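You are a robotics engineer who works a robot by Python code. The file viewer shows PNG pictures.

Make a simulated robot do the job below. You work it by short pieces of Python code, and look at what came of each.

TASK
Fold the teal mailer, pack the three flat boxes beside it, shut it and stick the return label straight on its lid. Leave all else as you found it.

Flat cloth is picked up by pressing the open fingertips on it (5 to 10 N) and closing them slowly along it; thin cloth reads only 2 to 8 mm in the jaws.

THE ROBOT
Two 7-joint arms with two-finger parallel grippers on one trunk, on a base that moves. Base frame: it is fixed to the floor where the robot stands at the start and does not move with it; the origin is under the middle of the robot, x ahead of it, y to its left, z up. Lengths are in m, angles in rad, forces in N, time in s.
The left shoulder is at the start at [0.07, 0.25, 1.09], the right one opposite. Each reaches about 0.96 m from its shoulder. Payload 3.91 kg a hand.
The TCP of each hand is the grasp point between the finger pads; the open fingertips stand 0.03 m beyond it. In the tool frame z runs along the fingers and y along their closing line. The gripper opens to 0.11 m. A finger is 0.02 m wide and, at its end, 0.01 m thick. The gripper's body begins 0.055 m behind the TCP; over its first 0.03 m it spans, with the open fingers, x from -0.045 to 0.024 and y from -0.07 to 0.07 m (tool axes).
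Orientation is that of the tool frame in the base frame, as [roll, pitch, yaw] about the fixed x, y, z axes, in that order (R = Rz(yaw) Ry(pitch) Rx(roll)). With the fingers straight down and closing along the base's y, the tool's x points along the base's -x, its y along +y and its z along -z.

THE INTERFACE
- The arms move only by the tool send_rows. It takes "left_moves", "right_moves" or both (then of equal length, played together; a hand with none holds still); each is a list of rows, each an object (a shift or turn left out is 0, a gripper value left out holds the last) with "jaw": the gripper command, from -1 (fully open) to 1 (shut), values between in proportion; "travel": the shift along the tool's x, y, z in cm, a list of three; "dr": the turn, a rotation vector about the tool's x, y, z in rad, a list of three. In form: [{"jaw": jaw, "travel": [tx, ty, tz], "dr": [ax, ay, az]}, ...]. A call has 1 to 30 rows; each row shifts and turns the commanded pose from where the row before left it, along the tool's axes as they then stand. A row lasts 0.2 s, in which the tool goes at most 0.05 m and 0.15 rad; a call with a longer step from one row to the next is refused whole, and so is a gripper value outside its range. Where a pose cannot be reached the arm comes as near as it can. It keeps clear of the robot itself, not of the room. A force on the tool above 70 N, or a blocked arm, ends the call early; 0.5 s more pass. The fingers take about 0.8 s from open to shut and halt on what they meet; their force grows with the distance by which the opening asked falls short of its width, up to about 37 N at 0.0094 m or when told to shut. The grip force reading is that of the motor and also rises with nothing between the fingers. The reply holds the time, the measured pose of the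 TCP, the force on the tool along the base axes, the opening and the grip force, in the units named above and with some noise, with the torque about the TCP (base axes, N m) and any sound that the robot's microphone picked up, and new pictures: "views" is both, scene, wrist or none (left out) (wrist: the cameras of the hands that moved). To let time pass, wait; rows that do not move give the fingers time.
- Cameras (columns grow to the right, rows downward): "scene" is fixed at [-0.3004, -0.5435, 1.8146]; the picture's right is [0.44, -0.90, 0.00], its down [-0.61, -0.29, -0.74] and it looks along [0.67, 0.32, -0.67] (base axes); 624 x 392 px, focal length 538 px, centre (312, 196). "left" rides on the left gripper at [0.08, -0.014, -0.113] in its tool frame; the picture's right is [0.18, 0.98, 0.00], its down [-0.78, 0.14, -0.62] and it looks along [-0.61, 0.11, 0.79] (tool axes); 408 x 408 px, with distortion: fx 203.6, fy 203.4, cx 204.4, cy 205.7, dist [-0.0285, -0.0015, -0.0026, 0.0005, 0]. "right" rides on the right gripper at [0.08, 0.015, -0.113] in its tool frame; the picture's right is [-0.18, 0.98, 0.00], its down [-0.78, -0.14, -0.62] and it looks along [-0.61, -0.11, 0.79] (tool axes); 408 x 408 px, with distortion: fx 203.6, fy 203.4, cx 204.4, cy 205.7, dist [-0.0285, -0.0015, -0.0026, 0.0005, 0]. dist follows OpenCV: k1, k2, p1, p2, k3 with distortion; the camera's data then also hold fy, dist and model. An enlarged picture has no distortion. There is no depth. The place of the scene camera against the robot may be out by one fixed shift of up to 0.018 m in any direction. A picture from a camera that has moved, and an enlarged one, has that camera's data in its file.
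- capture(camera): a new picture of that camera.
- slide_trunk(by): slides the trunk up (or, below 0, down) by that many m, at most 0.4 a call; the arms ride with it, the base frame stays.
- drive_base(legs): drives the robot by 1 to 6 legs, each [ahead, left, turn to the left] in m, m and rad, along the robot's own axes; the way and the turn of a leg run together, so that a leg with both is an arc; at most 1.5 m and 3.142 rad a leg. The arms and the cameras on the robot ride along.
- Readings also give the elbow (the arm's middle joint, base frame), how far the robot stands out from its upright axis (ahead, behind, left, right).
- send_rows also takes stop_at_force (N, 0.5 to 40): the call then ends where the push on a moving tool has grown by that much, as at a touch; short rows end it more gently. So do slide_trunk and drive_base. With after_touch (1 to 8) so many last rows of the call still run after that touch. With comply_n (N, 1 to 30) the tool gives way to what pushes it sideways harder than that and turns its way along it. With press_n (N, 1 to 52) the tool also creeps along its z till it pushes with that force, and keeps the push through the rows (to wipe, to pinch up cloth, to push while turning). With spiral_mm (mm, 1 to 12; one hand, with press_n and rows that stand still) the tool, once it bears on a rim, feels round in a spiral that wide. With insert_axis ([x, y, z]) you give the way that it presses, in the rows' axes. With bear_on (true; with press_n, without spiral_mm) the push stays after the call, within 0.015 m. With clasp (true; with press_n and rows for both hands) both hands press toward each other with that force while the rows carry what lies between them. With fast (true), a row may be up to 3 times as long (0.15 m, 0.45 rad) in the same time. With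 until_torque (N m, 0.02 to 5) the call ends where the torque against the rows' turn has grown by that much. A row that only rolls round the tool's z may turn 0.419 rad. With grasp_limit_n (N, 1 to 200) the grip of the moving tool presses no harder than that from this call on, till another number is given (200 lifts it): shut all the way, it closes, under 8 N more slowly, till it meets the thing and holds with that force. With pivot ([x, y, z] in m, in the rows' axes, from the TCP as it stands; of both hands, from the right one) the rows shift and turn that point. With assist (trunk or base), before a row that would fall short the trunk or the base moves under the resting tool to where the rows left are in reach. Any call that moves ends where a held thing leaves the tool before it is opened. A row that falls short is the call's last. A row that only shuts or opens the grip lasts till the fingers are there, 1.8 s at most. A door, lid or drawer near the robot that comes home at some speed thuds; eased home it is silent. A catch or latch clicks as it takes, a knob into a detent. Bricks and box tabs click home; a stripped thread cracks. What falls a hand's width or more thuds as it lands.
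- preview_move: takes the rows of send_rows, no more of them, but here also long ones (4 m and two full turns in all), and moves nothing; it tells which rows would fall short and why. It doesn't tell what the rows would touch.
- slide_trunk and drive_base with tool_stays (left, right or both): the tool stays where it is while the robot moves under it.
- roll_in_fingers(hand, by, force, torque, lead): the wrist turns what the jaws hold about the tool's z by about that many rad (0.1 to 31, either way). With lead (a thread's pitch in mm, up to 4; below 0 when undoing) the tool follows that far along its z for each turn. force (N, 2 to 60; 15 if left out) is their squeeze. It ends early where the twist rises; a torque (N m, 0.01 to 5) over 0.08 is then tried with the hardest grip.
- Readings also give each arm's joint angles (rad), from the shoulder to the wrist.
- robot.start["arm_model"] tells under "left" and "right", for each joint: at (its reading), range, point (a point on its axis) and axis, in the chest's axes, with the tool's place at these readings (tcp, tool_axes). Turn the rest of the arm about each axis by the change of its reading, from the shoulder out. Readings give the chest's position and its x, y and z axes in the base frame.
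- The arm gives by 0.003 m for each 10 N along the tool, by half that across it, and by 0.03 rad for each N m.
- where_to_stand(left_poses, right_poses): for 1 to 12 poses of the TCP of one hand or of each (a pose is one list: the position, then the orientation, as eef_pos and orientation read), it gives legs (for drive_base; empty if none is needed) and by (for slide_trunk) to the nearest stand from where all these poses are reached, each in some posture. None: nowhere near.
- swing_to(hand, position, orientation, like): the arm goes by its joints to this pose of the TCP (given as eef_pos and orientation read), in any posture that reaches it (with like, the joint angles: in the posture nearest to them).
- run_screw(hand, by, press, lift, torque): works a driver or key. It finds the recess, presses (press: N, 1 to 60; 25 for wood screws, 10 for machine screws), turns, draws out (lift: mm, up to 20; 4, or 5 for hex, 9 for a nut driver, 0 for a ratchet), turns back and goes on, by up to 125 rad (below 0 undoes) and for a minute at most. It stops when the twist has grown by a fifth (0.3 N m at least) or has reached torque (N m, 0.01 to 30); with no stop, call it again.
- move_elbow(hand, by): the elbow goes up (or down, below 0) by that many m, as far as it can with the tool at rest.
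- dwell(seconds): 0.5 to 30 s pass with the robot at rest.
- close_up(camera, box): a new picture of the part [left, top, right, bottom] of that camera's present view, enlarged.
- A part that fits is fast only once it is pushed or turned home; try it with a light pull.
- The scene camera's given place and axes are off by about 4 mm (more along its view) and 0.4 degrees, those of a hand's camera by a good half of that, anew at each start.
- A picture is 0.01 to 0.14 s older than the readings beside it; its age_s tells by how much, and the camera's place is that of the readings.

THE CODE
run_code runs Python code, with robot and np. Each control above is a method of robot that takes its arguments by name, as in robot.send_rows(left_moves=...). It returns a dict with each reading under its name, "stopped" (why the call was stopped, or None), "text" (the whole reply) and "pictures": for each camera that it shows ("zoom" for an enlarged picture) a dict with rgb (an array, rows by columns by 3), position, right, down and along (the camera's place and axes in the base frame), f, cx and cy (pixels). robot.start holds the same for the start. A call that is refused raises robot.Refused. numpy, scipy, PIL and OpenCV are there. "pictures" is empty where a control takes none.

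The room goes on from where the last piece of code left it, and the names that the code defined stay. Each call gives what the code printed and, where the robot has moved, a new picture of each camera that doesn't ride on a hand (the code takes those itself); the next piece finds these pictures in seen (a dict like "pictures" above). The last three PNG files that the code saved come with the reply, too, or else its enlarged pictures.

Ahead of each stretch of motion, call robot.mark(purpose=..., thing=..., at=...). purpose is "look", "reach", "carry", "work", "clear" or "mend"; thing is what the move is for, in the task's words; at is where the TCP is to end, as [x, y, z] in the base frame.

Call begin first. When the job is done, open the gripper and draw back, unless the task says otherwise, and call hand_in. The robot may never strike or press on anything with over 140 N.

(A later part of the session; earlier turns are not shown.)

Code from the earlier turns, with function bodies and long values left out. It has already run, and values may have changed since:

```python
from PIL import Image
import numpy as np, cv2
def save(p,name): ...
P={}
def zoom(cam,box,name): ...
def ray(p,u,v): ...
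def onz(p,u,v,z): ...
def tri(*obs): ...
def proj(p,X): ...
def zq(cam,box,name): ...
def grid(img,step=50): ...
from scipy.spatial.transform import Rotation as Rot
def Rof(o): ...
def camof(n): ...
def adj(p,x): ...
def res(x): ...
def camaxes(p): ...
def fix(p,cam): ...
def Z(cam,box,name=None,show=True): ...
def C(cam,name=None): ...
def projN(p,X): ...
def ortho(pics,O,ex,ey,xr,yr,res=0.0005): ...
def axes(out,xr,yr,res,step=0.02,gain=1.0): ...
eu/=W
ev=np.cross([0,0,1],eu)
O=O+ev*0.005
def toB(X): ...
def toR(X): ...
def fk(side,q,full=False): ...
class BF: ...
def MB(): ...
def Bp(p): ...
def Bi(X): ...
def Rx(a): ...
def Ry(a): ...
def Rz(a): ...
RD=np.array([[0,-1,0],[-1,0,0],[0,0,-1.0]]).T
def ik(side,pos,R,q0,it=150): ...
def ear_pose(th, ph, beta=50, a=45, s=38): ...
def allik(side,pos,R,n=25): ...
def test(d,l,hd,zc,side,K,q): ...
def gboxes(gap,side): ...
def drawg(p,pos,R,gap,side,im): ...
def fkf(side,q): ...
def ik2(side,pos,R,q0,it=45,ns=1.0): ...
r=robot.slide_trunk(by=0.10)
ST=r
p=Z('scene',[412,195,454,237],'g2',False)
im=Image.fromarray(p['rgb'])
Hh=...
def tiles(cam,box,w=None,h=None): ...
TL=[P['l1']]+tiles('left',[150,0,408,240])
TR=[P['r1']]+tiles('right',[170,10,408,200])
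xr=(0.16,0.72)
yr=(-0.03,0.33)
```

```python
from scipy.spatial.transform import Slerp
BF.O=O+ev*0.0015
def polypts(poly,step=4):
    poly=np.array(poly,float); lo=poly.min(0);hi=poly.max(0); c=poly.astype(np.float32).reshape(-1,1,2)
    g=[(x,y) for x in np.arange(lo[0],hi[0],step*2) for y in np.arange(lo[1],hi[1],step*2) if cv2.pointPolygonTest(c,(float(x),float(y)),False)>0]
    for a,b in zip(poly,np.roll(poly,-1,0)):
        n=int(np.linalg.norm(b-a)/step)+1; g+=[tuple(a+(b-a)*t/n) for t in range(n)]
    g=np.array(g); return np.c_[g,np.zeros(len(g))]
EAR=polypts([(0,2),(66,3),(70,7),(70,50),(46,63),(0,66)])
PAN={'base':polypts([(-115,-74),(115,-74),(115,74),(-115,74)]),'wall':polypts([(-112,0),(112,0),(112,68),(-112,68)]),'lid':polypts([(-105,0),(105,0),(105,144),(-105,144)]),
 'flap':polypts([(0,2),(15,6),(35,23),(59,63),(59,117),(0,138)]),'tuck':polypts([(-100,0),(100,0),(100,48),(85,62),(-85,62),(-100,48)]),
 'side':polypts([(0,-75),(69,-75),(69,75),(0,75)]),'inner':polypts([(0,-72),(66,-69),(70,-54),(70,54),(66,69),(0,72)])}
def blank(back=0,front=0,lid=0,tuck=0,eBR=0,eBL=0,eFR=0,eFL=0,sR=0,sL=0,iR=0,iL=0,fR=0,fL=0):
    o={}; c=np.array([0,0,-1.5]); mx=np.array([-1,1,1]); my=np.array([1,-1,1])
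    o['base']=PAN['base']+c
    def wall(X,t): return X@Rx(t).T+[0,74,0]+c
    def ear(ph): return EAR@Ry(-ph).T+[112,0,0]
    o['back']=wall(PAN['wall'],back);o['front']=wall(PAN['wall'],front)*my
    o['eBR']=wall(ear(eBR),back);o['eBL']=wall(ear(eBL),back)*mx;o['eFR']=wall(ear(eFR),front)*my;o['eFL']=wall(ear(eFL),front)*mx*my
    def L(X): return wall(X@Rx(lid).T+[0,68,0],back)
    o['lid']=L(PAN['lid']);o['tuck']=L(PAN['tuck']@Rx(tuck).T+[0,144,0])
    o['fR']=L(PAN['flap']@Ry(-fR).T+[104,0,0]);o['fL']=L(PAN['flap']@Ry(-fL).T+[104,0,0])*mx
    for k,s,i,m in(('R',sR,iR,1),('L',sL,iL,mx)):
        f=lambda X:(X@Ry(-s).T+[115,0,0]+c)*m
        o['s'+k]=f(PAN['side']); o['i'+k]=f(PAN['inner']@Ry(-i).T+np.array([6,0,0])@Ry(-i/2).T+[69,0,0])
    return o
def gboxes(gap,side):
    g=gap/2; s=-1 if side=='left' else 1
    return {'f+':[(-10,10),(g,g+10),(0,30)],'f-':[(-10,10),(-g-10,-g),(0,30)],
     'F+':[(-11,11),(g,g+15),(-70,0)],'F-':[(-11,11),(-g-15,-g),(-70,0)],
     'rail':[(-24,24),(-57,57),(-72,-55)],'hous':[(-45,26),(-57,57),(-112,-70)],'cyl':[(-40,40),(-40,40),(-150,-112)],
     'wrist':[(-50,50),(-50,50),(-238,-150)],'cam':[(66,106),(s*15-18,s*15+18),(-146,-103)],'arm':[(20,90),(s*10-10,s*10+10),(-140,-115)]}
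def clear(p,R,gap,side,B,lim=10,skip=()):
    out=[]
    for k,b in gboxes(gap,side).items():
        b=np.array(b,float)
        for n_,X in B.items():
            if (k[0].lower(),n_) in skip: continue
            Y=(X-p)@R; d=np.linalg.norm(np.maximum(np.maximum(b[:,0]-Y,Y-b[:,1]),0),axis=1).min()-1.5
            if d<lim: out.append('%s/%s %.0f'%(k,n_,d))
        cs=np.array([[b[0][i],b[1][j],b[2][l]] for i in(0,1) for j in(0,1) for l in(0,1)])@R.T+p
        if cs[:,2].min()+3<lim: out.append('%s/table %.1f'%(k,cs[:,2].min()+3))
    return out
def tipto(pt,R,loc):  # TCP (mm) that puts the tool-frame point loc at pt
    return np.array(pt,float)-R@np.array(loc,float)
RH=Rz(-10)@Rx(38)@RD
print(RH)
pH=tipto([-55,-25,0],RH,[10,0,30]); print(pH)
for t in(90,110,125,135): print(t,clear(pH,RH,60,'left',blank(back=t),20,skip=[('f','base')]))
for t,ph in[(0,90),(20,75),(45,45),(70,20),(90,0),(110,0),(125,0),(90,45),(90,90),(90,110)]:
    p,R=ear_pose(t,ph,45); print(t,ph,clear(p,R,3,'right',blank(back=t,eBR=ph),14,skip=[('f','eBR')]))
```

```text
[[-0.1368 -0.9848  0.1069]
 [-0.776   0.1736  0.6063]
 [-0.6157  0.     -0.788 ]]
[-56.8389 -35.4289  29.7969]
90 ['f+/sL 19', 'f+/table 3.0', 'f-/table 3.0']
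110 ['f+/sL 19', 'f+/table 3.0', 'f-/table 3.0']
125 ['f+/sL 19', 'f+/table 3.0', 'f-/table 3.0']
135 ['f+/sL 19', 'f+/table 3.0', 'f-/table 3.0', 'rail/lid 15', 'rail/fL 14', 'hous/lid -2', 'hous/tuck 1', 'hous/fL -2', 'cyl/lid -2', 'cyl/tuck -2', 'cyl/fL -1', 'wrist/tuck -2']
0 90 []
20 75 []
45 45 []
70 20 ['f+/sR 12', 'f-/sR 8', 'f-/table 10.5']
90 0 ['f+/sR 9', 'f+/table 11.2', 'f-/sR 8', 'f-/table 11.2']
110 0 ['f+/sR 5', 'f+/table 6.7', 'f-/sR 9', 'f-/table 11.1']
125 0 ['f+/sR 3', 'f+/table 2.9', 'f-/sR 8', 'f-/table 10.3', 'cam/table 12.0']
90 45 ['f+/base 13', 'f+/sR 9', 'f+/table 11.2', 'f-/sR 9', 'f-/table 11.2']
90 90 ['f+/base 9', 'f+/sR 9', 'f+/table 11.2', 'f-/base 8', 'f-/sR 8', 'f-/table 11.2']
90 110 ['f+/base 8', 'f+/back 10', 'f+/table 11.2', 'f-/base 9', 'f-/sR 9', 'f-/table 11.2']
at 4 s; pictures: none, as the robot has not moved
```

```python
ST=r if 'left_eef_pos' in r else ST
def upd(r):
    global ST
    if 'left_eef_pos' in r: ST=r
    return r
def chest(): return np.array(ST['chest position']),np.array(ST['chest axes']).T
def cur(side):   # measured pose in the blank frame (mm)
    return Bi(ST[side+'_eef_pos']),MB().T@Rof(ST[side+'_orientation'])
def solve(side,p,R,q0,ns=1.0):
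    c,Rc=chest(); q,e,pts=ik2(side,Rc.T@(Bp(p)-c),Rc.T@MB()@R,q0,60,ns); return q,e,toR(c+Rc@pts[3])
def showswing(side,q1):
    c,Rc=chest(); q0=np.array(ST[side+'_joint angles'])
    for t in np.linspace(0,1,9):
        p,R,pts,_=fkf(side,q0+(q1-q0)*t); print('%.2f'%t,'tcp',np.round(toR(c+Rc@p),2),'wr',np.round(toR(c+Rc@pts[5]),2),'elb',np.round(toR(c+Rc@pts[3]),2))
qL,e,E=solve('left',pH+[0,-10,60],RH,[1.0,1.1,-1.37,2.2,0.64,-1.06,1.0]); print(qL,e,E); showswing('left',qL)
Rp=Ry(4)@RD; GP=70
def Bloc(R,sgn,gap):  # tool-frame point of the pad's bottom edge of the finger that lies toward direction sgn (blank frame vector)
    s=np.sign(R[:,1]@np.array(sgn,float)); return np.array([0,s*gap/2,30.])
pR0=tipto([188,103,60],Rp,Bloc(Rp,[1,0,0],GP)); print(pR0,Rp)
qR,e,E=solve('right',pR0,Rp,[1.5,0.3,-1.75,1.5,1.5,-1.4,1.5]); print(qR,e,E); showswing('right',qR)
```

```text
[ 1.0173  1.091  -1.3445  2.145   0.875  -0.8933  0.5693] 4.965068306494546e-16 [0.2297 0.9278 1.0857]
0.00 tcp [0.63 0.35 1.14] wr [0.63 0.35 1.33] elb [0.48 0.67 1.23]
0.12 tcp [0.6  0.32 1.12] wr [0.64 0.39 1.29] elb [0.47 0.71 1.19]
0.25 tcp [0.58 0.3  1.13] wr [0.63 0.44 1.24] elb [0.45 0.75 1.16]
0.38 tcp [0.58 0.3  1.16] wr [0.62 0.48 1.2 ] elb [0.43 0.79 1.14]
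0.50 tcp [0.62 0.33 1.17] wr [0.6  0.52 1.16] elb [0.39 0.83 1.12]
0.62 tcp [0.66 0.39 1.15] wr [0.58 0.56 1.13] elb [0.36 0.86 1.1 ]
0.75 tcp [0.68 0.46 1.08] wr [0.54 0.59 1.09] elb [0.32 0.88 1.09]
0.88 tcp [0.65 0.53 0.99] wr [0.51 0.62 1.07] elb [0.27 0.91 1.08]
1.00 tcp [0.57 0.59 0.9 ] wr [0.47 0.65 1.05] elb [0.23 0.93 1.09]
[155.178  103.      92.3684] [[ 0.     -0.9976 -0.0698]
 [-1.      0.      0.    ]
 [ 0.      0.0698 -0.9976]]
[ 1.5022  0.3871 -1.7372  1.6173  1.4895 -1.3126  1.6754] 1.2412670766236366e-16 [ 0.5504 -0.0188  1.1587]
0.00 tcp [ 0.54 -0.17  1.2 ] wr [ 0.54 -0.17  1.39] elb [ 0.2  -0.3   1.33]
0.12 tcp [ 0.55 -0.18  1.13] wr [ 0.55 -0.21  1.31] elb [ 0.2  -0.33  1.26]
0.25 tcp [ 0.58 -0.16  1.05] wr [ 0.58 -0.21  1.23] elb [ 0.23 -0.33  1.18]
0.38 tcp [ 0.61 -0.09  0.99] wr [ 0.62 -0.17  1.16] elb [ 0.28 -0.31  1.12]
0.50 tcp [ 0.64 -0.    0.94] wr [ 0.66 -0.08  1.12] elb [ 0.34 -0.27  1.08]
0.62 tcp [0.66 0.1  0.92] wr [0.68 0.02 1.09] elb [ 0.41 -0.22  1.07]
0.75 tcp [0.66 0.2  0.91] wr [0.69 0.14 1.08] elb [ 0.47 -0.16  1.08]
0.88 tcp [0.65 0.28 0.9 ] wr [0.67 0.24 1.09] elb [ 0.52 -0.09  1.11]
1.00 tcp [0.65 0.35 0.9 ] wr [0.64 0.33 1.09] elb [ 0.55 -0.02  1.16]
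at 4 s; pictures: none, as the robot has not moved
```

```python
def eul(R): return [float(x) for x in Rot.from_matrix(MB()@R).as_euler('xyz')]
def fl(X): return [float(x) for x in X]
def mark(purpose,thing,p): robot.mark(purpose=purpose,thing=thing,at=fl(Bp(p)))
def rep(side=None,r=None):
    r=r or ST
    for s in([side] if side else ['left','right']):
        p,R=cur(s); print(s,'p',np.round(p,1),'z',np.round(R[:,2],3),'y',np.round(R[:,1],3),'gap %.1f'%(r[s+'_finger_gap']*1000),'g %.0f'%r[s+'_grasp_force'],'F',np.round(MB().T@r[s+'_force'],1),'M',np.round(MB().T@r[s+'_moment'],2),'elb',np.round(toR(r[s+'_elbow']),2),'q',np.round(r[s+'_joint angles'],2))
    extra=[l for l in r['text'].split('\n') if not l.startswith(('left_','right_','trunk travel','robot x','stands out','chest '))]
    print('stopped:',r['stopped'],extra)
def dense(ways,n=40):
    # ways: list of (p,R,gap); returns a dense, corner-rounded list
    out=[]
    for a,b in zip(ways[:-1],ways[1:]):
        rv=Rot.from_matrix(a[1].T@b[1]).as_rotvec()
        for t in np.linspace(0,1,n,endpoint=False):
            out.append((np.array(a[0])*(1-t)+np.array(b[0])*t,a[1]@Rot.from_rotvec(rv*t).as_matrix(),a[2]*(1-t)+b[2]*t))
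    out.append((np.array(ways[-1][0],float),ways[-1][1],ways[-1][2])); return out
def resample(D,v=30,w=0.12,ease=True,N=None,vg=25):
    s=[0]
    for a,b in zip(D[:-1],D[1:]):
        s.append(s[-1]+max(np.linalg.norm(np.array(b[0])-a[0])/v,np.linalg.norm(Rot.from_matrix(a[1].T@b[1]).as_rotvec())/w,abs(b[2]-a[2])/vg,1e-9))
    s=np.array(s); L=s[-1]
    n=max(1,int(np.ceil(L+(1.0 if ease and L>2 else 0))))
    if N: n=N
    wt=np.ones(n)
    if ease and n>2: wt[0]=wt[-1]=0.5
    ts=np.cumsum(wt)/wt.sum()*L; out=[]
    for t in ts:
        i=min(np.searchsorted(s,t),len(s)-1); i=max(i,1); f=np.clip((t-s[i-1])/(s[i]-s[i-1]),0,1); a,b=D[i-1],D[i]
        out.append((np.array(a[0])*(1-f)+np.array(b[0])*f,a[1]@Rot.from_rotvec(Rot.from_matrix(a[1].T@b[1]).as_rotvec()*f).as_matrix(),a[2]*(1-f)+b[2]*f))
    return out
def mkrows(start,poses):
    p,R=start[0],start[1]; rows=[]
    for q,Q,g in poses:
        row={'travel':fl(R.T@(np.array(q)-p)/10),'dr':fl(Rot.from_matrix(R.T@Q).as_rotvec())}
        if g is not None: row['jaw']=float(np.clip(1-2*g/110,-1,1))
        rows.append(row); p,R=np.array(q),Q
    return rows
CMD={}; GAP={'left':110,'right':110}
def here(side): p,R=cur(side); return (p,R,GAP[side])
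def play(side,poses,start=None,quiet=False,**kw):
    start=start or here(side); rows=mkrows(start,poses)
    for i in range(0,len(rows),30):
        r=upd(robot.send_rows(**{side+'_moves':rows[i:i+30]},**kw))
        if r['stopped']: break
    CMD[side]=poses[-1] if not r['stopped'] else here(side)
    if poses[-1][2] is not None: GAP[side]=poses[-1][2]
    if not quiet: rep(side)
    return r
def go(side,ways,v=30,w=0.12,start=None,ease=True,**kw):
    start=start or here(side)
    return play(side,resample(dense([start]+ways),v,w,ease),start,**kw)
def pv(side,poses,start=None):
    start=start or here(side); r=robot.preview_move(**{side+'_moves':mkrows(start,poses)[:30]}); print(r['text']); return r
mark('reach','teal mailer',pH)
r=upd(robot.swing_to(hand='left',position=fl(Bp(pH+[0,-10,60])),orientation=eul(RH),like=fl(qL))); rep('left')
C('left','l1')
```

```text
left p [-56.7 -44.7  90.1] z [ 0.109  0.607 -0.788] y [-0.985  0.175 -0.001] gap 110.0 g 0 F [-0.   0.7 -0.2] M [-0.01  0.02  0.01] elb [0.22 0.93 1.08] q [ 0.98  1.09 -1.31  2.14  0.87 -0.9   0.56]
stopped: None ['clock: 8.9']
at 9 s; pictures: scene, l1.png
```

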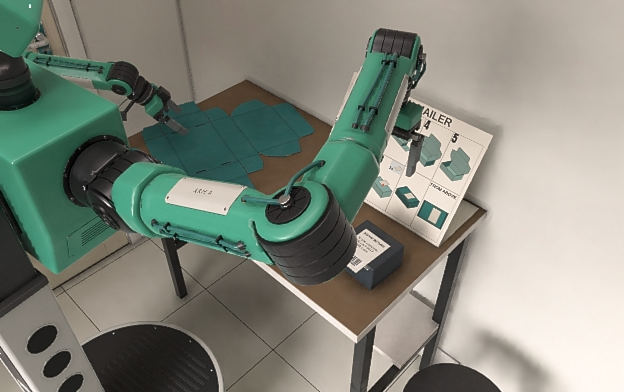

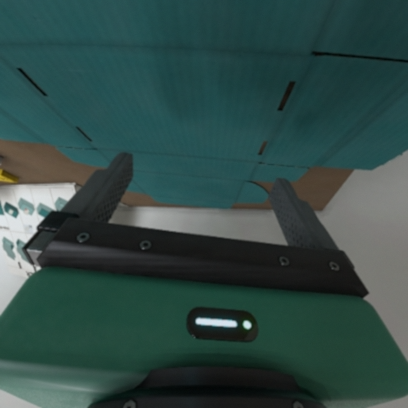

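```python
go('left',[(pH+[0,0,8],RH,60)],v=22)
r=go('left',[(pH+[0,0,-6],RH,60)],v=1.5,ease=False,stop_at_force=4)
print('tip w',(cur('left')[0]+cur('left')[1]@[10,0,30])[2])
mark('work','teal mailer',pH)
ax=cur('left')[1].T@[0,0,-1]
r=upd(robot.send_rows(left_moves=[{}]*6,press_n=20,bear_on=True,insert_axis=fl(ax))); rep('left')
print('tip w',(cur('left')[0]+cur('left')[1]@[10,0,30])[2])
```

```text
left p [-56.8 -35.8  37.7] z [ 0.11   0.602 -0.791] y [-0.984  0.178 -0.002] gap 59.9 g 0 F [ 0.1  0.6 -0.2] M [0.05 0.02 0.  ] elb [0.23 0.92 1.06] q [ 0.9   1.03 -1.34  2.05  0.78 -0.83  0.56]
stopped: None ['clock: 10.1', "left joints allow a turn about the tool's z of: [4.538, -3.665]"]
left p [-57.3 -35.9  26.7] z [ 0.103  0.61  -0.786] y [-0.986  0.168  0.002] gap 59.9 g 0 F [0.3 0.3 0.9] M [0.   0.01 0.02] elb [0.23 0.91 1.05] q [ 0.88  1.03 -1.34  2.04  0.74 -0.81  0.57]
stopped: stopped in row 10 (left hand): the force on the tool changed by as much as was asked; the commanded pose now lies on the row's line, as far along as the tool got ['clock: 12.8', "left joints allow a turn about the tool's z of: [4.538, -3.665]", "stopped in row 10 (left hand): the force on the tool changed by as much as was asked; the commanded pose now lies on the row's line, as far along as the tool got"]
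tip w -3.034766283823359
left p [-58.4 -35.4  25.3] z [ 0.104  0.621 -0.777] y [-0.986  0.169  0.003] gap 59.3 g 0 F [-1.8 -3.6 20.2] M [ 0.08 -0.16  0.01] elb [0.23 0.92 1.05] q [ 0.87  1.03 -1.33  2.04  0.73 -0.79  0.57]
stopped: None ['clock: 14.2', "left joints allow a turn about the tool's z of: [4.538, -3.665]"]
tip w -4.281953886992696
at 14 s; pictures: scene
```

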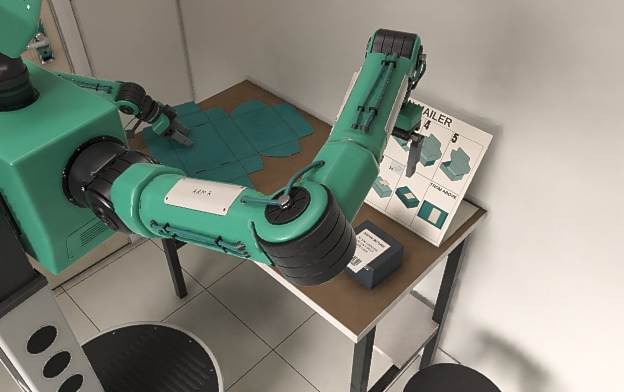

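```python
pR0=tipto([190,103,70],Rp,Bloc(Rp,[1,0,0],GP))
qR,e,E=solve('right',pR0,Rp,[1.5,0.3,-1.75,1.5,1.5,-1.4,1.5])
mark('reach','teal mailer: back right ear',pR0-[0,0,72])
r=upd(robot.swing_to(hand='right',position=fl(Bp(pR0)),orientation=eul(Rp),like=fl(qR))); rep()
C('right','r1')
TR=[P['r1']]+tiles('right',[0,0,408,260])
xr=(-0.15,0.3);yr=(-0.16,0.22)
axes(ortho(TR,BF.O,eu,ev,xr,yr,0.0005),xr,yr,0.0005,gain=1.2).save('o2.png')
```

```text
left p [-58.4 -35.4  25.3] z [ 0.106  0.621 -0.776] y [-0.986  0.169  0.001] gap 59.3 g 0 F [ 1.8 -0.9 17.7] M [ 0.18 -0.19  0.01] elb [0.23 0.92 1.05] q [ 0.87  1.03 -1.33  2.04  0.73 -0.8   0.58]
right p [157.  103.5 101.7] z [-0.066  0.004 -0.998] y [-0.998 -0.001  0.066] gap 110.0 g 0 F [-0.   0.7 -0.9] M [-0.01  0.   -0.04] elb [ 0.55 -0.02  1.15] q [ 1.49  0.4  -1.7   1.63  1.47 -1.35  1.68]
stopped: None ['clock: 18.3']
at 18 s; pictures: scene, r1.png, o2.png
```

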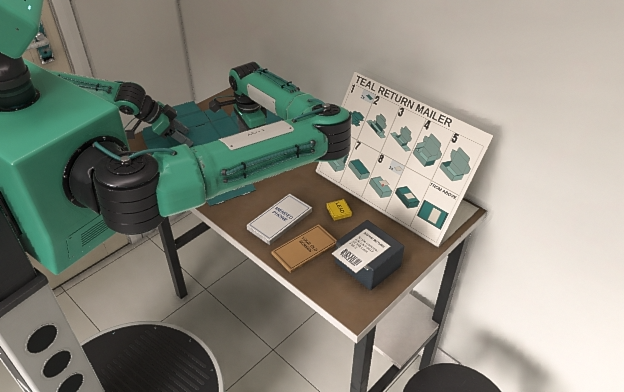

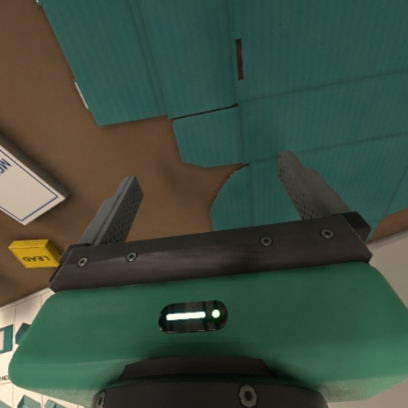

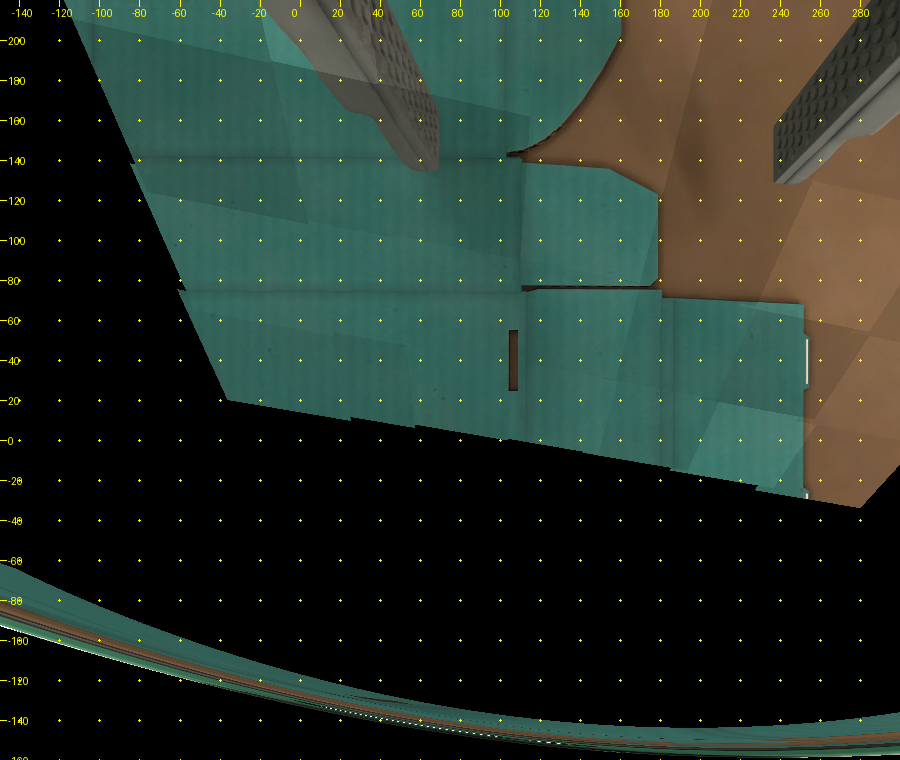

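```python
BL=Bloc(Rp,[1,0,0],GP)
def bt(side='right',loc=None):
    p,R=cur(side); return p+R@(BL if loc is None else loc)
P['ra']=P['r1']; TRa=TR
go('right',[(tipto([188,103,1],Rp,BL),Rp,GP)],v=24)
print(bt())
r=go('right',[(tipto([188,103,-10],Rp,BL),Rp,GP)],v=1.0,ease=False,stop_at_force=3,start=CMD['right'])
print(bt())
C('right','r1'); P['rb']=P['r1']
TRb=[P['r1']]+tiles('right',[0,0,408,260])
Z('right',[110,130,250,250],'g1')
```

```text
right p [153.  101.1  34.4] z [-0.068 -0.004 -0.998] y [-0.998 -0.002  0.068] gap 70.1 g 0 F [ 0.3 -0.3  0.9] M [-0.01 -0.01  0.  ] elb [ 0.54 -0.01  1.12] q [ 1.39  0.37 -1.74  1.56  1.4  -1.27  1.66]
stopped: None ['clock: 19.6', "right joints allow a turn about the tool's z of: [1.396, -4.538]"]
[185.8665 101.0823   2.1267]
right p [154.9 102.2  27.1] z [-0.067 -0.005 -0.998] y [-0.998  0.     0.067] gap 70.1 g 0 F [-0.2  0.1  1. ] M [-0.02 -0.05 -0.02] elb [ 0.55 -0.01  1.11] q [ 1.38  0.37 -1.74  1.56  1.39 -1.26  1.66]
stopped: stopped in row 9 (right hand): the force on the tool changed by as much as was asked; the commanded pose now lies on the row's line, as far along as the tool got ['clock: 21.9', "right joints allow a turn about the tool's z of: [1.396, -4.538]", "stopped in row 9 (right hand): the force on the tool changed by as much as was asked; the commanded pose now lies on the row's line, as far along as the tool got"]
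[187.8658 102.014   -5.1402]
at 22 s; pictures: scene, r1.png, g1.png
```

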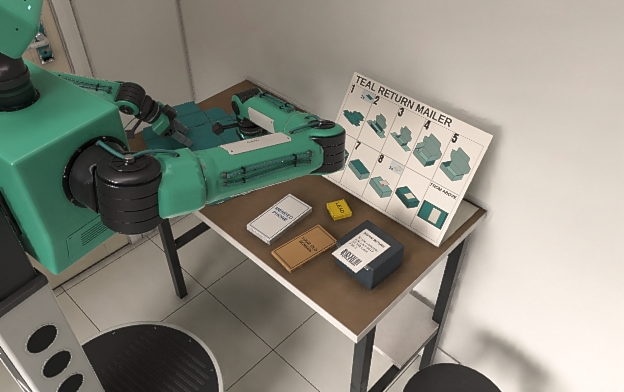

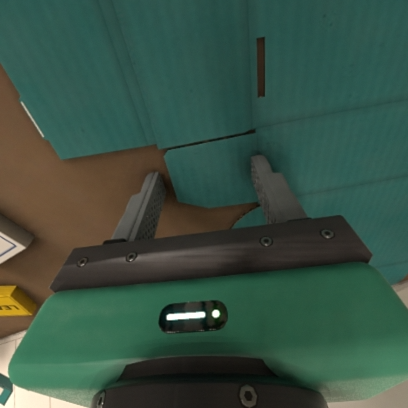

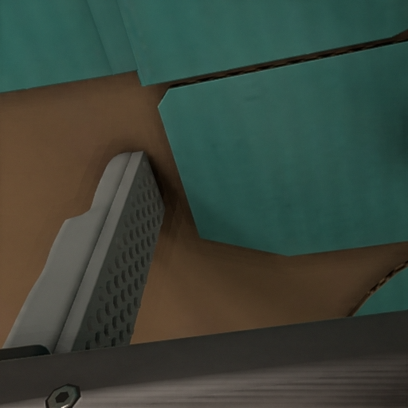

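```python
BF.O=BF.O+np.array([0,0,-0.0028])
def projN(p,X):
    d=X-np.array(p['position']); z=d@p['along']; x=d@p['right']/z;y=d@p['down']/z
    if p.get('dist') is not None:
        k1,k2,p1,p2,k3=p['dist']; r2=x*x+y*y; s=1+k1*r2+k2*r2*r2; z=np.where(r2>3,-1,z)
        x,y=x*s+2*p1*x*y+p2*(r2+2*x*x), y*s+p1*(r2+2*y*y)+2*p2*x*y
    return np.stack([p['cx']+p['f']*x,p['cy']+p.get('fy',p['f'])*y],-1),z
def top(pics,xr,yr,name,w=0,res=0.5,gain=1.4,step=20):
    xr=np.array(xr)/1000;yr=np.array(yr)/1000
    axes(ortho(pics,Bp([0,0,w]),BF.eu,BF.ev,xr,yr,res/1000),xr,yr,res/1000,step/1000,gain).save(name+'.png')
top(TRb,(40,280),(-20,160),'o1',res=0.25,step=10)
top(TRa,(40,280),(-20,160),'o2',res=0.25,step=10)
print(bt())
```

```text
[187.8658 102.014   -2.3402]
at 22 s; pictures: o1.png, o2.png
```

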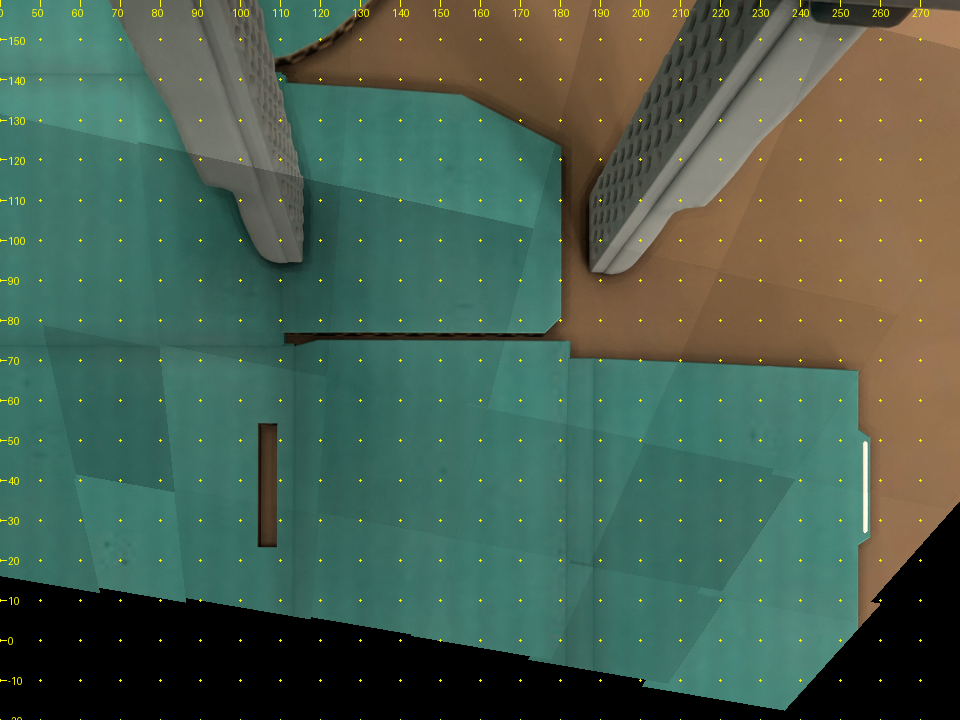

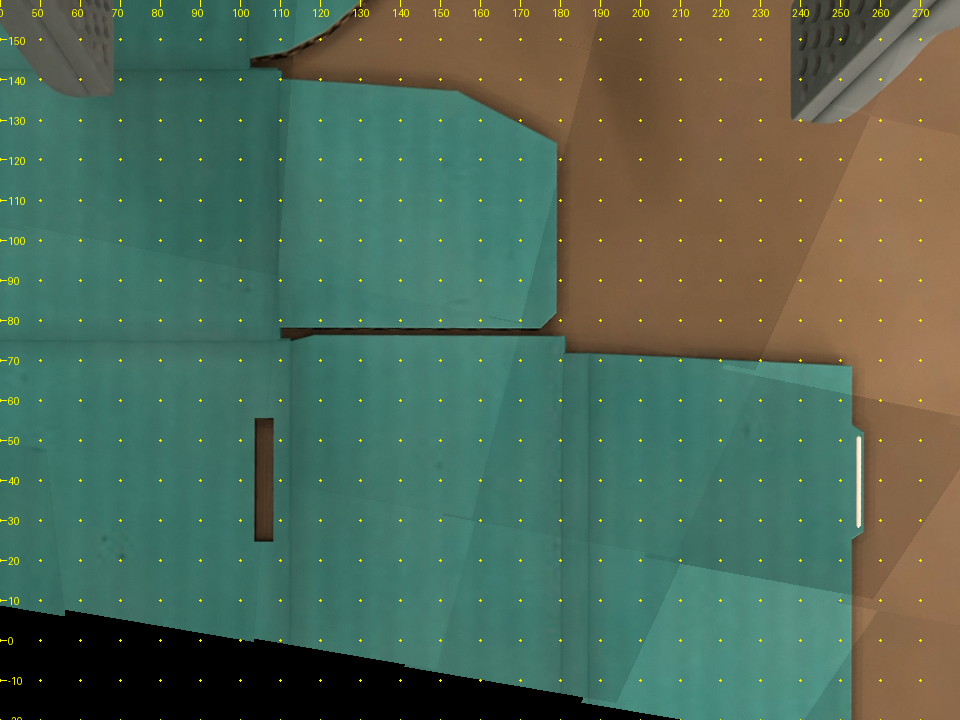

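```python
BF.O=BF.O-eu*0.0017
b0=bt(); print(b0)
mark('work','teal mailer: back right ear',tipto([112,102,70],Rp,BL))
r=go('right',[(tipto([178,102,-2.1],Rp,BL),Rp,GP)],v=1.2,ease=False,stop_at_force=3)
b1=bt(); print(b1)
```

```text
[189.5658 102.014   -2.3402]
right p [149.9 103.   31.6] z [-0.073  0.    -0.997] y [-0.997  0.001  0.073] gap 70.2 g 1 F [ 1.5 -0.3 -0.2] M [-0.03 -0.03 -0.01] elb [ 0.54 -0.01  1.11] q [ 1.38  0.35 -1.74  1.54  1.39 -1.26  1.66]
stopped: stopped in row 9 (right hand): the force on the tool changed by as much as was asked; the commanded pose now lies on the row's line, as far along as the tool got ['clock: 24.3', "right joints allow a turn about the tool's z of: [1.396, -4.538]", "stopped in row 9 (right hand): the force on the tool changed by as much as was asked; the commanded pose now lies on the row's line, as far along as the tool got"]
[182.6314 102.9966  -0.8376]
at 24 s; pictures: scene
```

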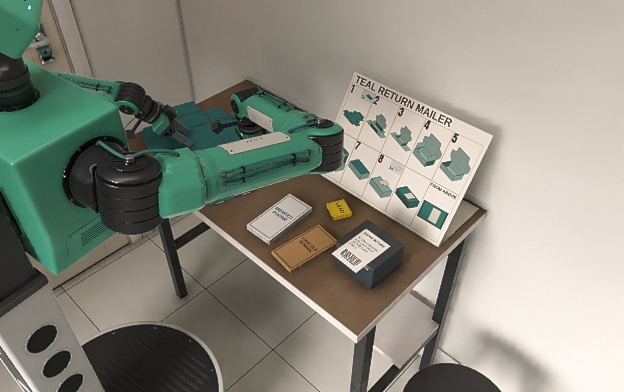

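```python
for i in range(4):
    r=robot.capture(camera='right'); p=r['pictures']['right']; print(list(r.keys())[:5],Bi(p['position']))
Z('right',[130,155,198,223],'g1')
```

```text
['stopped', 'text', 'taken', 'pictures'] [142.8517  23.6805 144.6219]
['stopped', 'text', 'taken', 'pictures'] [142.8517  23.6805 144.6219]
['stopped', 'text', 'taken', 'pictures'] [142.8517  23.6805 144.6219]
['stopped', 'text', 'taken', 'pictures'] [142.8517  23.6805 144.6219]
at 24 s; pictures: g1.png
```

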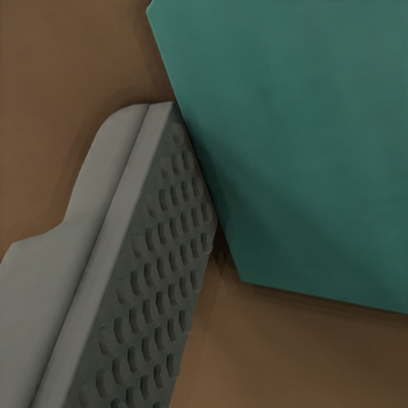

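```python
st=here('right'); Rq=st[1]; b1=bt()
def arcpt(ph,r): return np.array([112+r*np.cos(np.radians(ph)),b1[1],-1.5+r*np.sin(np.radians(ph))])
pts=[b1+[0.2,0,-1.5],b1+[-0.8,0,-1.6],b1+[-2.2,0,-1.4],b1+[-2.2,0,-1.4]]+[arcpt(a,68.4) for a in(1,3,6,10,15,20,25,30)]
r=play('right',[(tipto(q,Rq,BL),Rq,None) for q in pts],st); print(bt()); rep('left')
C('right','r1')
```

```text
right p [137.5 100.7  65.3] z [-0.074  0.    -0.997] y [-0.997  0.001  0.074] gap 69.8 g 0 F [-0.7 -0.7 -0.3] M [-0.01  0.01 -0.02] elb [ 0.55 -0.    1.13] q [ 1.42  0.34 -1.7   1.55  1.42 -1.31  1.66]
stopped: None ['clock: 27.2', "right joints allow a turn about the tool's z of: [1.396, -4.538]"]
[170.2359 100.7146  32.8297]
left p [-57.  -35.3  28.1] z [ 0.105  0.622 -0.776] y [-0.986  0.166 -0.   ] gap 59.3 g 0 F [ 0.2 -2.4 18.9] M [ 0.14 -0.17  0.1 ] elb [0.23 0.91 1.05] q [ 0.87  1.03 -1.33  2.04  0.72 -0.8   0.58]
stopped: None ['clock: 27.2', "right joints allow a turn about the tool's z of: [1.396, -4.538]"]
at 27 s; pictures: scene, r1.png
```

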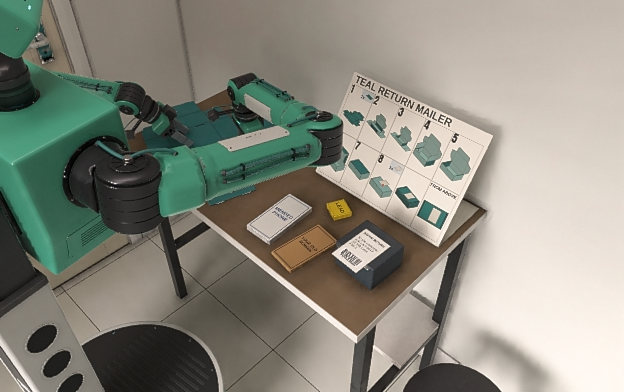

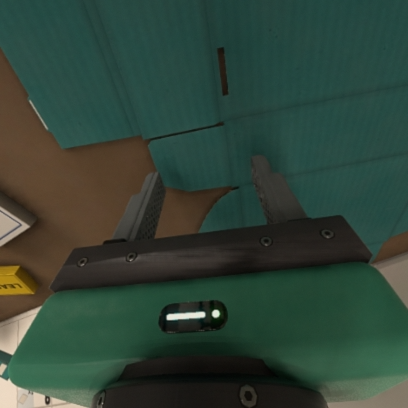

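```python
TRc=[P['r1']]+tiles('right',[0,0,408,260])
top(TRc,(40,280),(-20,160),'o1',res=0.25,step=10)
Z('right',[130,110,250,230],'g1')
Z('left',[0,120,200,260],'g2')
```

```text
at 27 s; pictures: o1.png, g1.png, g2.png
```

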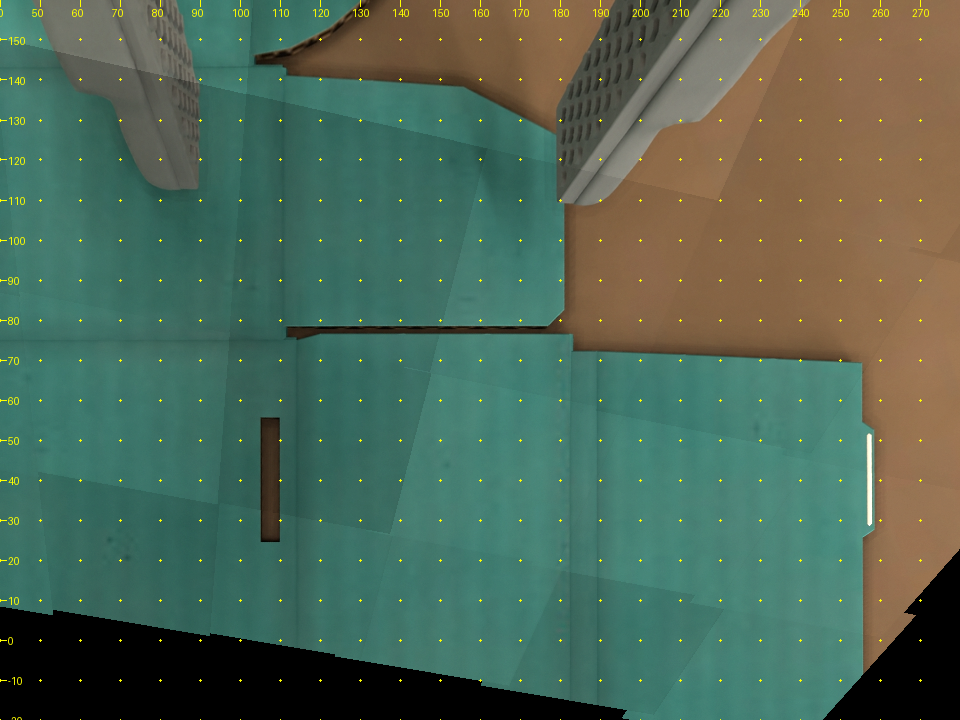

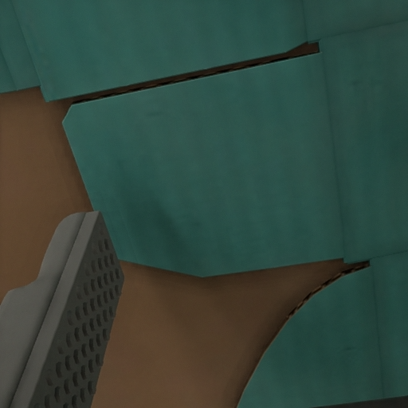

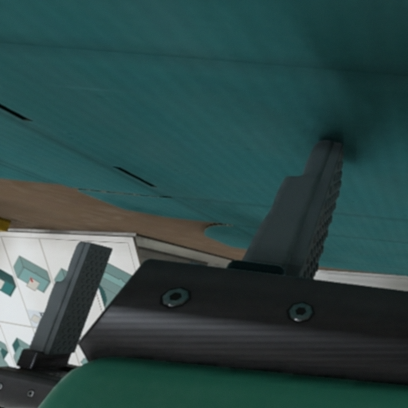

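```python
mark('mend','teal mailer: back right ear',tipto([181,102,-2.5],Rp,BL))
st=here('right')
go('right',[(tipto([186,102,10],Rp,BL),Rp,GP),(tipto([187,102,1],Rp,BL),Rp,GP)],v=14,start=st); print(bt())
r=play('right',[(tipto(q,Rp,BL),Rp,None) for q in([186.5,102,-1],[186,102,-2.3],[185.5,102,-3.0],[185,102,-3.3],[185,102,-3.3],[185,102,-3.3],[185,102,-3.3])],CMD['right']); print(bt())
```

```text
right p [154.  103.1  31.9] z [-0.074  0.    -0.997] y [-0.997  0.001  0.074] gap 69.8 g 0 F [ 0.3 -0.3 -0.5] M [ 0.02 -0.01 -0.04] elb [ 0.54 -0.01  1.12] q [ 1.38  0.37 -1.74  1.56  1.38 -1.26  1.66]
stopped: None ['clock: 28.3', "right joints allow a turn about the tool's z of: [1.396, -4.538]"]
[186.7027 103.0909  -0.5703]
right p [153.5 103.8  29.7] z [-0.068  0.001 -0.998] y [-0.998 -0.001  0.068] gap 69.8 g 0 F [ 0.7 -1.   5.4] M [-0.01 -0.26 -0.08] elb [ 0.55 -0.01  1.11] q [ 1.38  0.36 -1.74  1.54  1.39 -1.26  1.66]
stopped: None ['clock: 29.7', "right joints allow a turn about the tool's z of: [1.396, -4.538]"]
[186.4336 103.841   -2.5735]
at 30 s; pictures: scene
```

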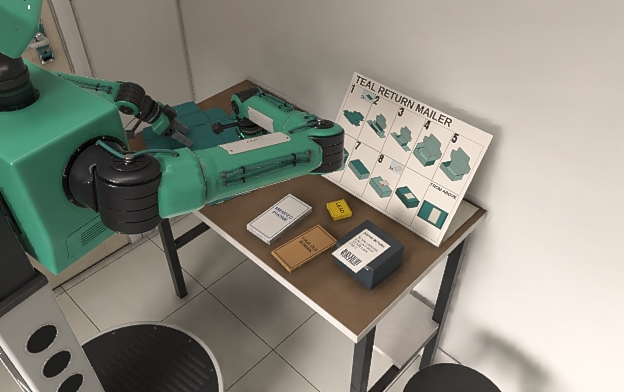

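```python
def rel(side,steps,**kw):
    # steps: blank-frame shifts (mm) added to the commanded pose, orientation unchanged
    R=cur(side)[1]; rows=[{'travel':fl(R.T@np.array(s,float)/10)} for s in steps]
    r=upd(robot.send_rows(**{side+'_moves':rows},**kw)); rep(side); return r
rel('right',[[-1.5,0,0.4],[-1.5,0,0.2],[-1.5,0,0],[-1,0,0],[-0.5,0,0],[0,0,0],[0,0,0],[0,0,0]]); print(bt()); rep('left')
Z('right',[130,155,198,223],'g1')
```

```text
right p [147.3 104.4  30.1] z [-0.065 -0.001 -0.998] y [-0.998  0.001  0.065] gap 70.8 g 2 F [ 4.9 -0.9  4.9] M [-0.02 -0.32 -0.08] elb [ 0.54 -0.    1.12] q [ 1.38  0.35 -1.74  1.53  1.39 -1.27  1.65]
stopped: None ['clock: 31.4', "right joints allow a turn about the tool's z of: [1.396, -4.538]"]
[180.3243 104.3308  -2.0747]
left p [-57.  -35.3  28.1] z [ 0.104  0.625 -0.774] y [-0.986  0.166  0.002] gap 59.3 g 0 F [-0.5 -0.5 19.6] M [ 0.18 -0.19  0.1 ] elb [0.23 0.91 1.05] q [ 0.87  1.03 -1.33  2.04  0.73 -0.79  0.58]
stopped: None ['clock: 31.4', "right joints allow a turn about the tool's z of: [1.396, -4.538]"]
at 31 s; pictures: scene, g1.png
```

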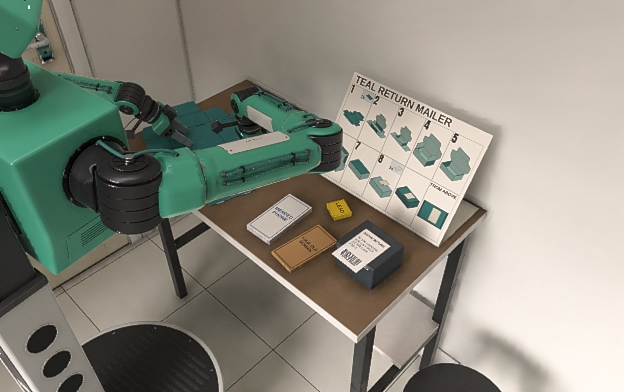

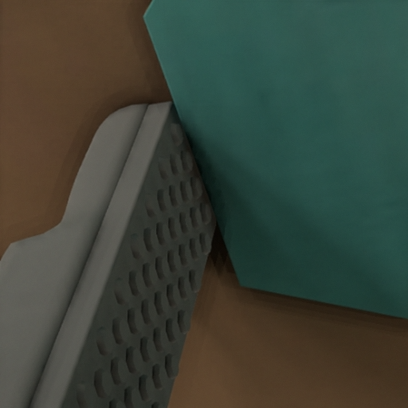

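```python
rel('right',[[-1,0,0],[-1,0,0.5],[-0.2,0,1.5],[-0.1,0,2],[-0.1,0,2],[0,0,0],[0,0,0],[0,0,0]]); print(bt()); rep('left')
Z('right',[110,120,210,220],'g1')
```

```text
right p [147.3 104.9  33.2] z [-0.067 -0.    -0.998] y [-0.998 -0.     0.067] gap 71.1 g 4 F [7.  1.  0.1] M [ 0.02 -0.25  0.05] elb [ 0.55 -0.    1.11] q [ 1.38  0.34 -1.73  1.53  1.39 -1.27  1.65]
stopped: None ['clock: 33.1', "right joints allow a turn about the tool's z of: [1.396, -4.538]"]
[180.2728 104.8958   0.9594]
left p [-56.2 -35.8  29.1] z [ 0.103  0.623 -0.775] y [-0.986  0.164  0.001] gap 59.6 g 0 F [-1.6 -1.5 18.2] M [ 0.12 -0.15  0.18] elb [0.23 0.91 1.05] q [ 0.87  1.03 -1.33  2.04  0.72 -0.8   0.58]
stopped: None ['clock: 33.1', "right joints allow a turn about the tool's z of: [1.396, -4.538]"]
at 33 s; pictures: scene, g1.png
```

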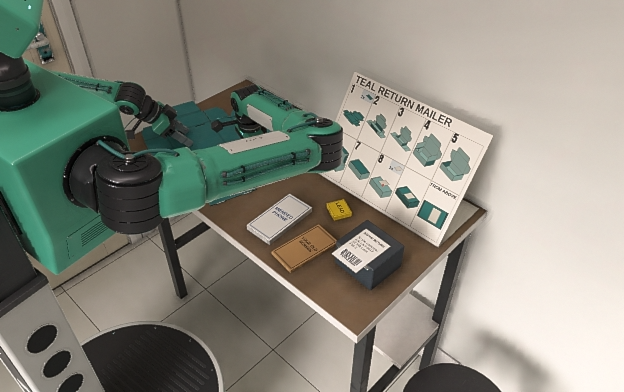

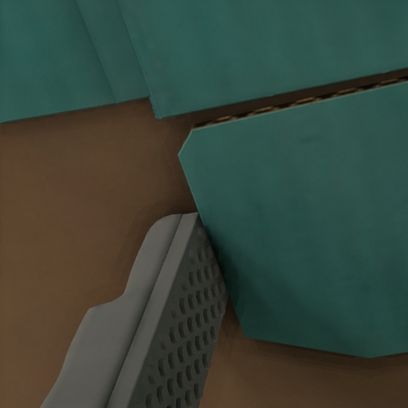

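```python
mark('work','teal mailer: back right ear',tipto([112,102,68],Rp,BL))
def arcsteps(c0,angs,rads,hinge=(111.3,-1.5)):
    pts=[np.array(c0,float)]+[np.array([hinge[0]+r*np.cos(np.radians(a)),0,hinge[1]+r*np.sin(np.radians(a))]) for a,r in zip(angs,rads)]
    return [b-a for a,b in zip(pts[:-1],pts[1:])],pts[-1]
c0=np.array([177.0,0,2.6])
angs=[6,10,15,21,27,33,39,45]
steps,c1=arcsteps(c0,angs,np.linspace(65.8,66.6,8))
rel('right',steps+[[0,0,0]]*2); b=bt(); print(b,np.hypot(b[0]-111.3,b[2]+1.5),np.degrees(np.arctan2(b[2]+1.5,b[0]-111.3)))
Z('right',[110,90,270,250],'g1')
```

```text
right p [125.3 103.5  77.4] z [-0.075 -0.001 -0.997] y [-0.997  0.001  0.075] gap 70.4 g 0 F [-0.1 -0.2  1. ] M [-0.03 -0.05  0.  ] elb [0.55 0.01 1.13] q [ 1.43  0.31 -1.68  1.52  1.43 -1.33  1.66]
stopped: None ['clock: 35.2', "right joints allow a turn about the tool's z of: [1.396, -4.538]"]
[157.9694 103.3983  44.897 ] 65.80814869951965 44.83233800935531
at 35 s; pictures: scene, g1.png
```

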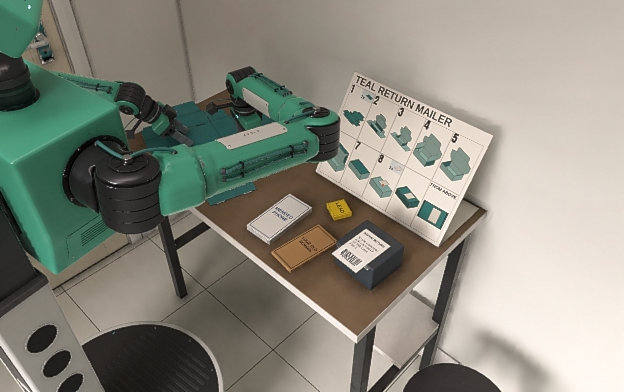

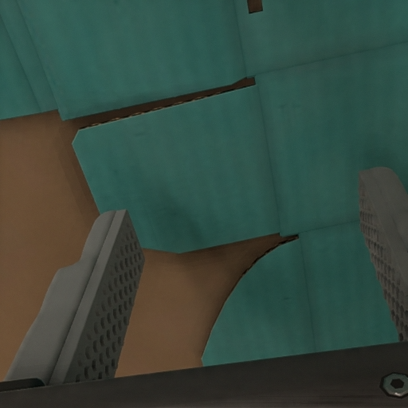

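```python
def onplane(p,u,v,p0,n):
    o,d=ray(p,u,v); o=Bi(o); d=MB().T@d; n=np.array(n,float); return o+d*((np.array(p0)-o)@n)/(d@n)
for uv,v in(((72,143),81),((79,129),77),((177,252),137)):
    X=onplane('g1',*uv,[0,v,0],[0,1,0]); print(X,np.hypot(X[0]-111.3,X[2]),np.degrees(np.arctan2(X[2],X[0]-111.3)))
print(onplane('g1',62,121,[0,0,0],[0,0,1]),onplane('g1',254,76,[0,0,0],[0,0,1]))
Z('left',[0,165,90,255],'g2')
```

```text
[174.4642  81.      19.4981] 66.10513267930858 17.15487771115681
[170.5151  77.      19.3319] 62.29081418772036 18.080252005675007
[152.8225 137.       9.684 ] 42.636771459094895 13.12803551811943
[181.1778  78.7017   0.    ] [109.3326  77.0705   0.    ]
at 35 s; pictures: g2.png
```

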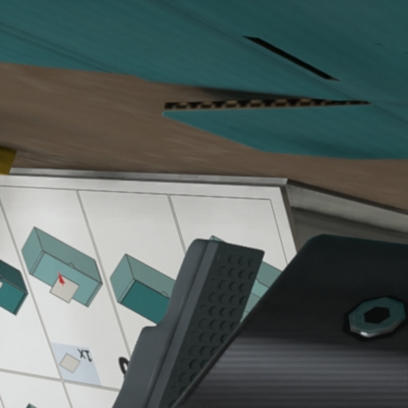

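```python
SL=[(108.7,39),(108.7,-39),(-108.7,39),(-108.7,-39)]
def slots(cam,which=(0,1,2,3),w=0,verbose=True):
    p0=C(cam); out=[]
    W_,H_=(624,392) if cam=='scene' else (408,408)
    for i in which:
        s=SL[i]; uv,z=projN(p0,Bp([s[0],s[1],w])[None]); u,v=uv[0]
        if z[0]<0 or not(10<u<W_-10 and 10<v<H_-10): continue
        h=52; x0=int(np.clip(u-h,0,W_-2*h));y0=int(np.clip(v-h,0,H_-2*h)); p=Z(cam,[x0,y0,x0+2*h,y0+2*h])
        xr=np.array([s[0]-14,s[0]+14])/1000;yr=np.array([s[1]-28,s[1]+28])/1000
        im=ortho([p0,p],Bp([0,0,w]),BF.eu,BF.ev,xr,yr,0.0002).astype(float)
        t=im[...,1]-im[...,0]; m=(t<0.45*np.median(t)).astype(np.uint8)
        n,lab,st,ce=cv2.connectedComponentsWithStats(m)
        for k in range(1,n):
            if 1800<st[k,4]<5200 and st[k,2]<50 and 135<st[k,3]<175:
                c=np.array([xr[0]*1000+ce[k][0]*0.2,yr[1]*1000-ce[k][1]*0.2]); out.append((i,c))
                if verbose: print(cam,i,np.round(c,1),'d',np.round(c-s,1),st[k,2:]*[0.2,0.2,0.04])
    return out
def fitpose(L):
    A=np.array([SL[i] for i,c in L]);B=np.array([c for i,c in L]); a=A-A.mean(0);b=B-B.mean(0)
    th=np.arctan2((a[:,0]*b[:,1]-a[:,1]*b[:,0]).sum(),(a*b).sum()); R=Rz(np.degrees(th))[:2,:2]; t=B.mean(0)-R@A.mean(0)
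    print('fit',np.round(t,1),'yaw %.2f'%np.degrees(th),'res',np.round(np.abs(A@R.T+t-B).max(),1)); return t,np.degrees(th)
def moveframe(t,th):
    BF.O=Bp([t[0],t[1],0]); R=Rz(th); BF.eu=R@BF.eu; BF.ev=R@BF.ev
a=slots('right');b=slots('left');c=slots('scene')
TRc=[C('right')]+tiles('right',[0,0,408,260])
top(TRc,(20,280),(-20,160),'o1',res=0.25,step=10)
```

```text
right 0 [105.6  41.7] d [-3.1  2.7] [  5.    31.2  149.28]
left 0 [115.7  47.7] d [7.  8.7] [  3.8  31.2 101.2]
left 3 [-110.4  -37.1] d [-1.7  1.9] [  5.    31.8  147.96]
scene 2 [-113.6   38.9] d [-4.9 -0.1] [  4.4   29.8  111.72]
at 35 s; pictures: o1.png
```

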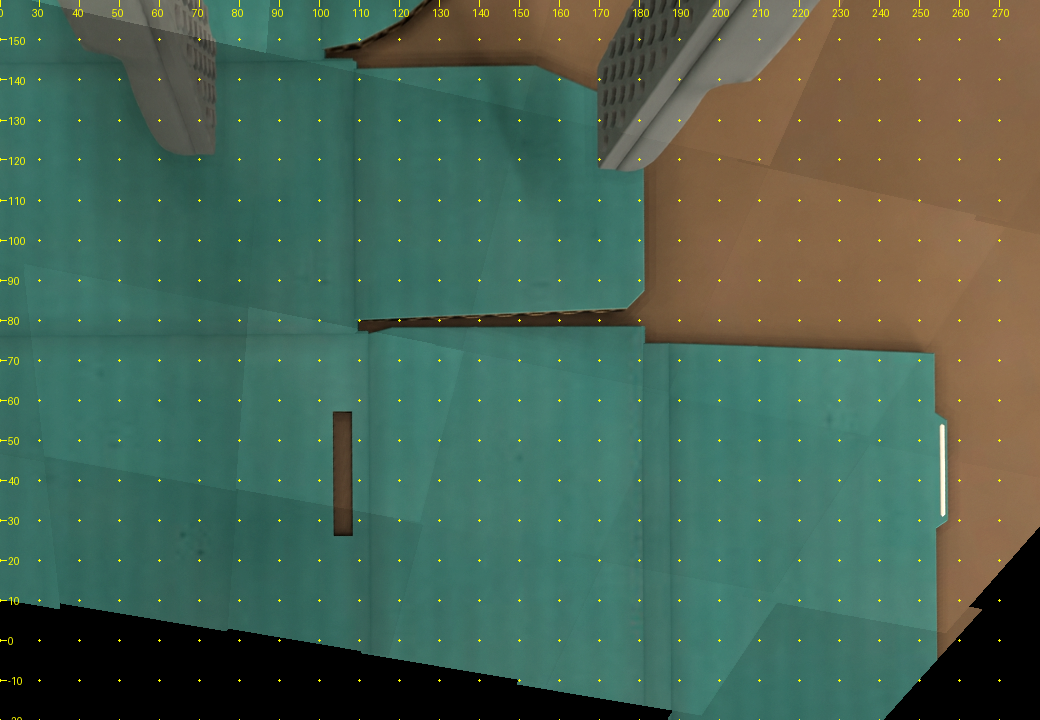

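```python
th=0.4; t=np.array([106.2,41.2])-Rz(th)[:2,:2]@[108.7,39]; moveframe(t,th)
def wedge(ph,d,lam,v=104,gap=70,hinge=112,L=70):
    c,s=np.cos(np.radians(ph)),np.sin(np.radians(ph)); E=np.array([hinge+L*c+1.5*s,v,-1.5+L*s-1.5*c])
    R=Ry(lam)@RD; T=E-d*np.array([np.sin(np.radians(lam)),0,np.cos(np.radians(lam))])
    return (tipto(T,R,Bloc(R,[1,0,0],gap)),R,gap)
def W(tip,lam,gap=70): R=Ry(lam)@RD; return (tipto(tip,R,Bloc(R,[1,0,0],gap)),R,gap)
mark('mend','teal mailer: back right ear',W([180,104,2],20)[0])
go('right',[W([180,104,34],12),W([187,104,18],18),W([186,104,2.5],20)],v=14,w=0.09); print(bt())
ways=[W([181,104,1.8],20)]+[wedge(*a) for a in zip([11,15,20,30,40,50,60,70,80,90],[8.5,8.5,8.5,8.5,9.5,13,19,26,32,36],[20,20,21,22,22,21,18,13,7,0])]
mark('work','teal mailer: back right ear',ways[-1][0])
go('right',ways,v=6.5,w=0.06,start=CMD['right']); print(bt())
C('right','r1')
```

```text
right p [163.4 104.3  43.9] z [-0.337  0.001 -0.942] y [-0.942 -0.002  0.337] gap 70.4 g 0 F [0.4 0.6 0. ] M [0.04 0.03 0.  ] elb [ 0.53 -0.07  1.1 ] q [ 1.32  0.51 -1.66  1.69  1.29 -1.04  1.64]
stopped: None ['clock: 36.9', "right joints allow a turn about the tool's z of: [1.396, -4.712]"]
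[186.246  104.3607   3.885 ]
right p [ 78.  104.3  61.8] z [-0.002  0.002 -1.   ] y [-1.    -0.001  0.002] gap 70.5 g 1 F [ 1.1 -0.6  0.1] M [-0.03 -0.06 -0.01] elb [0.55 0.08 1.13] q [ 1.43  0.14 -1.71  1.3   1.47 -1.38  1.6 ]
stopped: None ['clock: 41.1', "right joints allow a turn about the tool's z of: [1.396, -4.538]"]
[112.9042 104.3535  31.7663]
at 41 s; pictures: scene, r1.png
```

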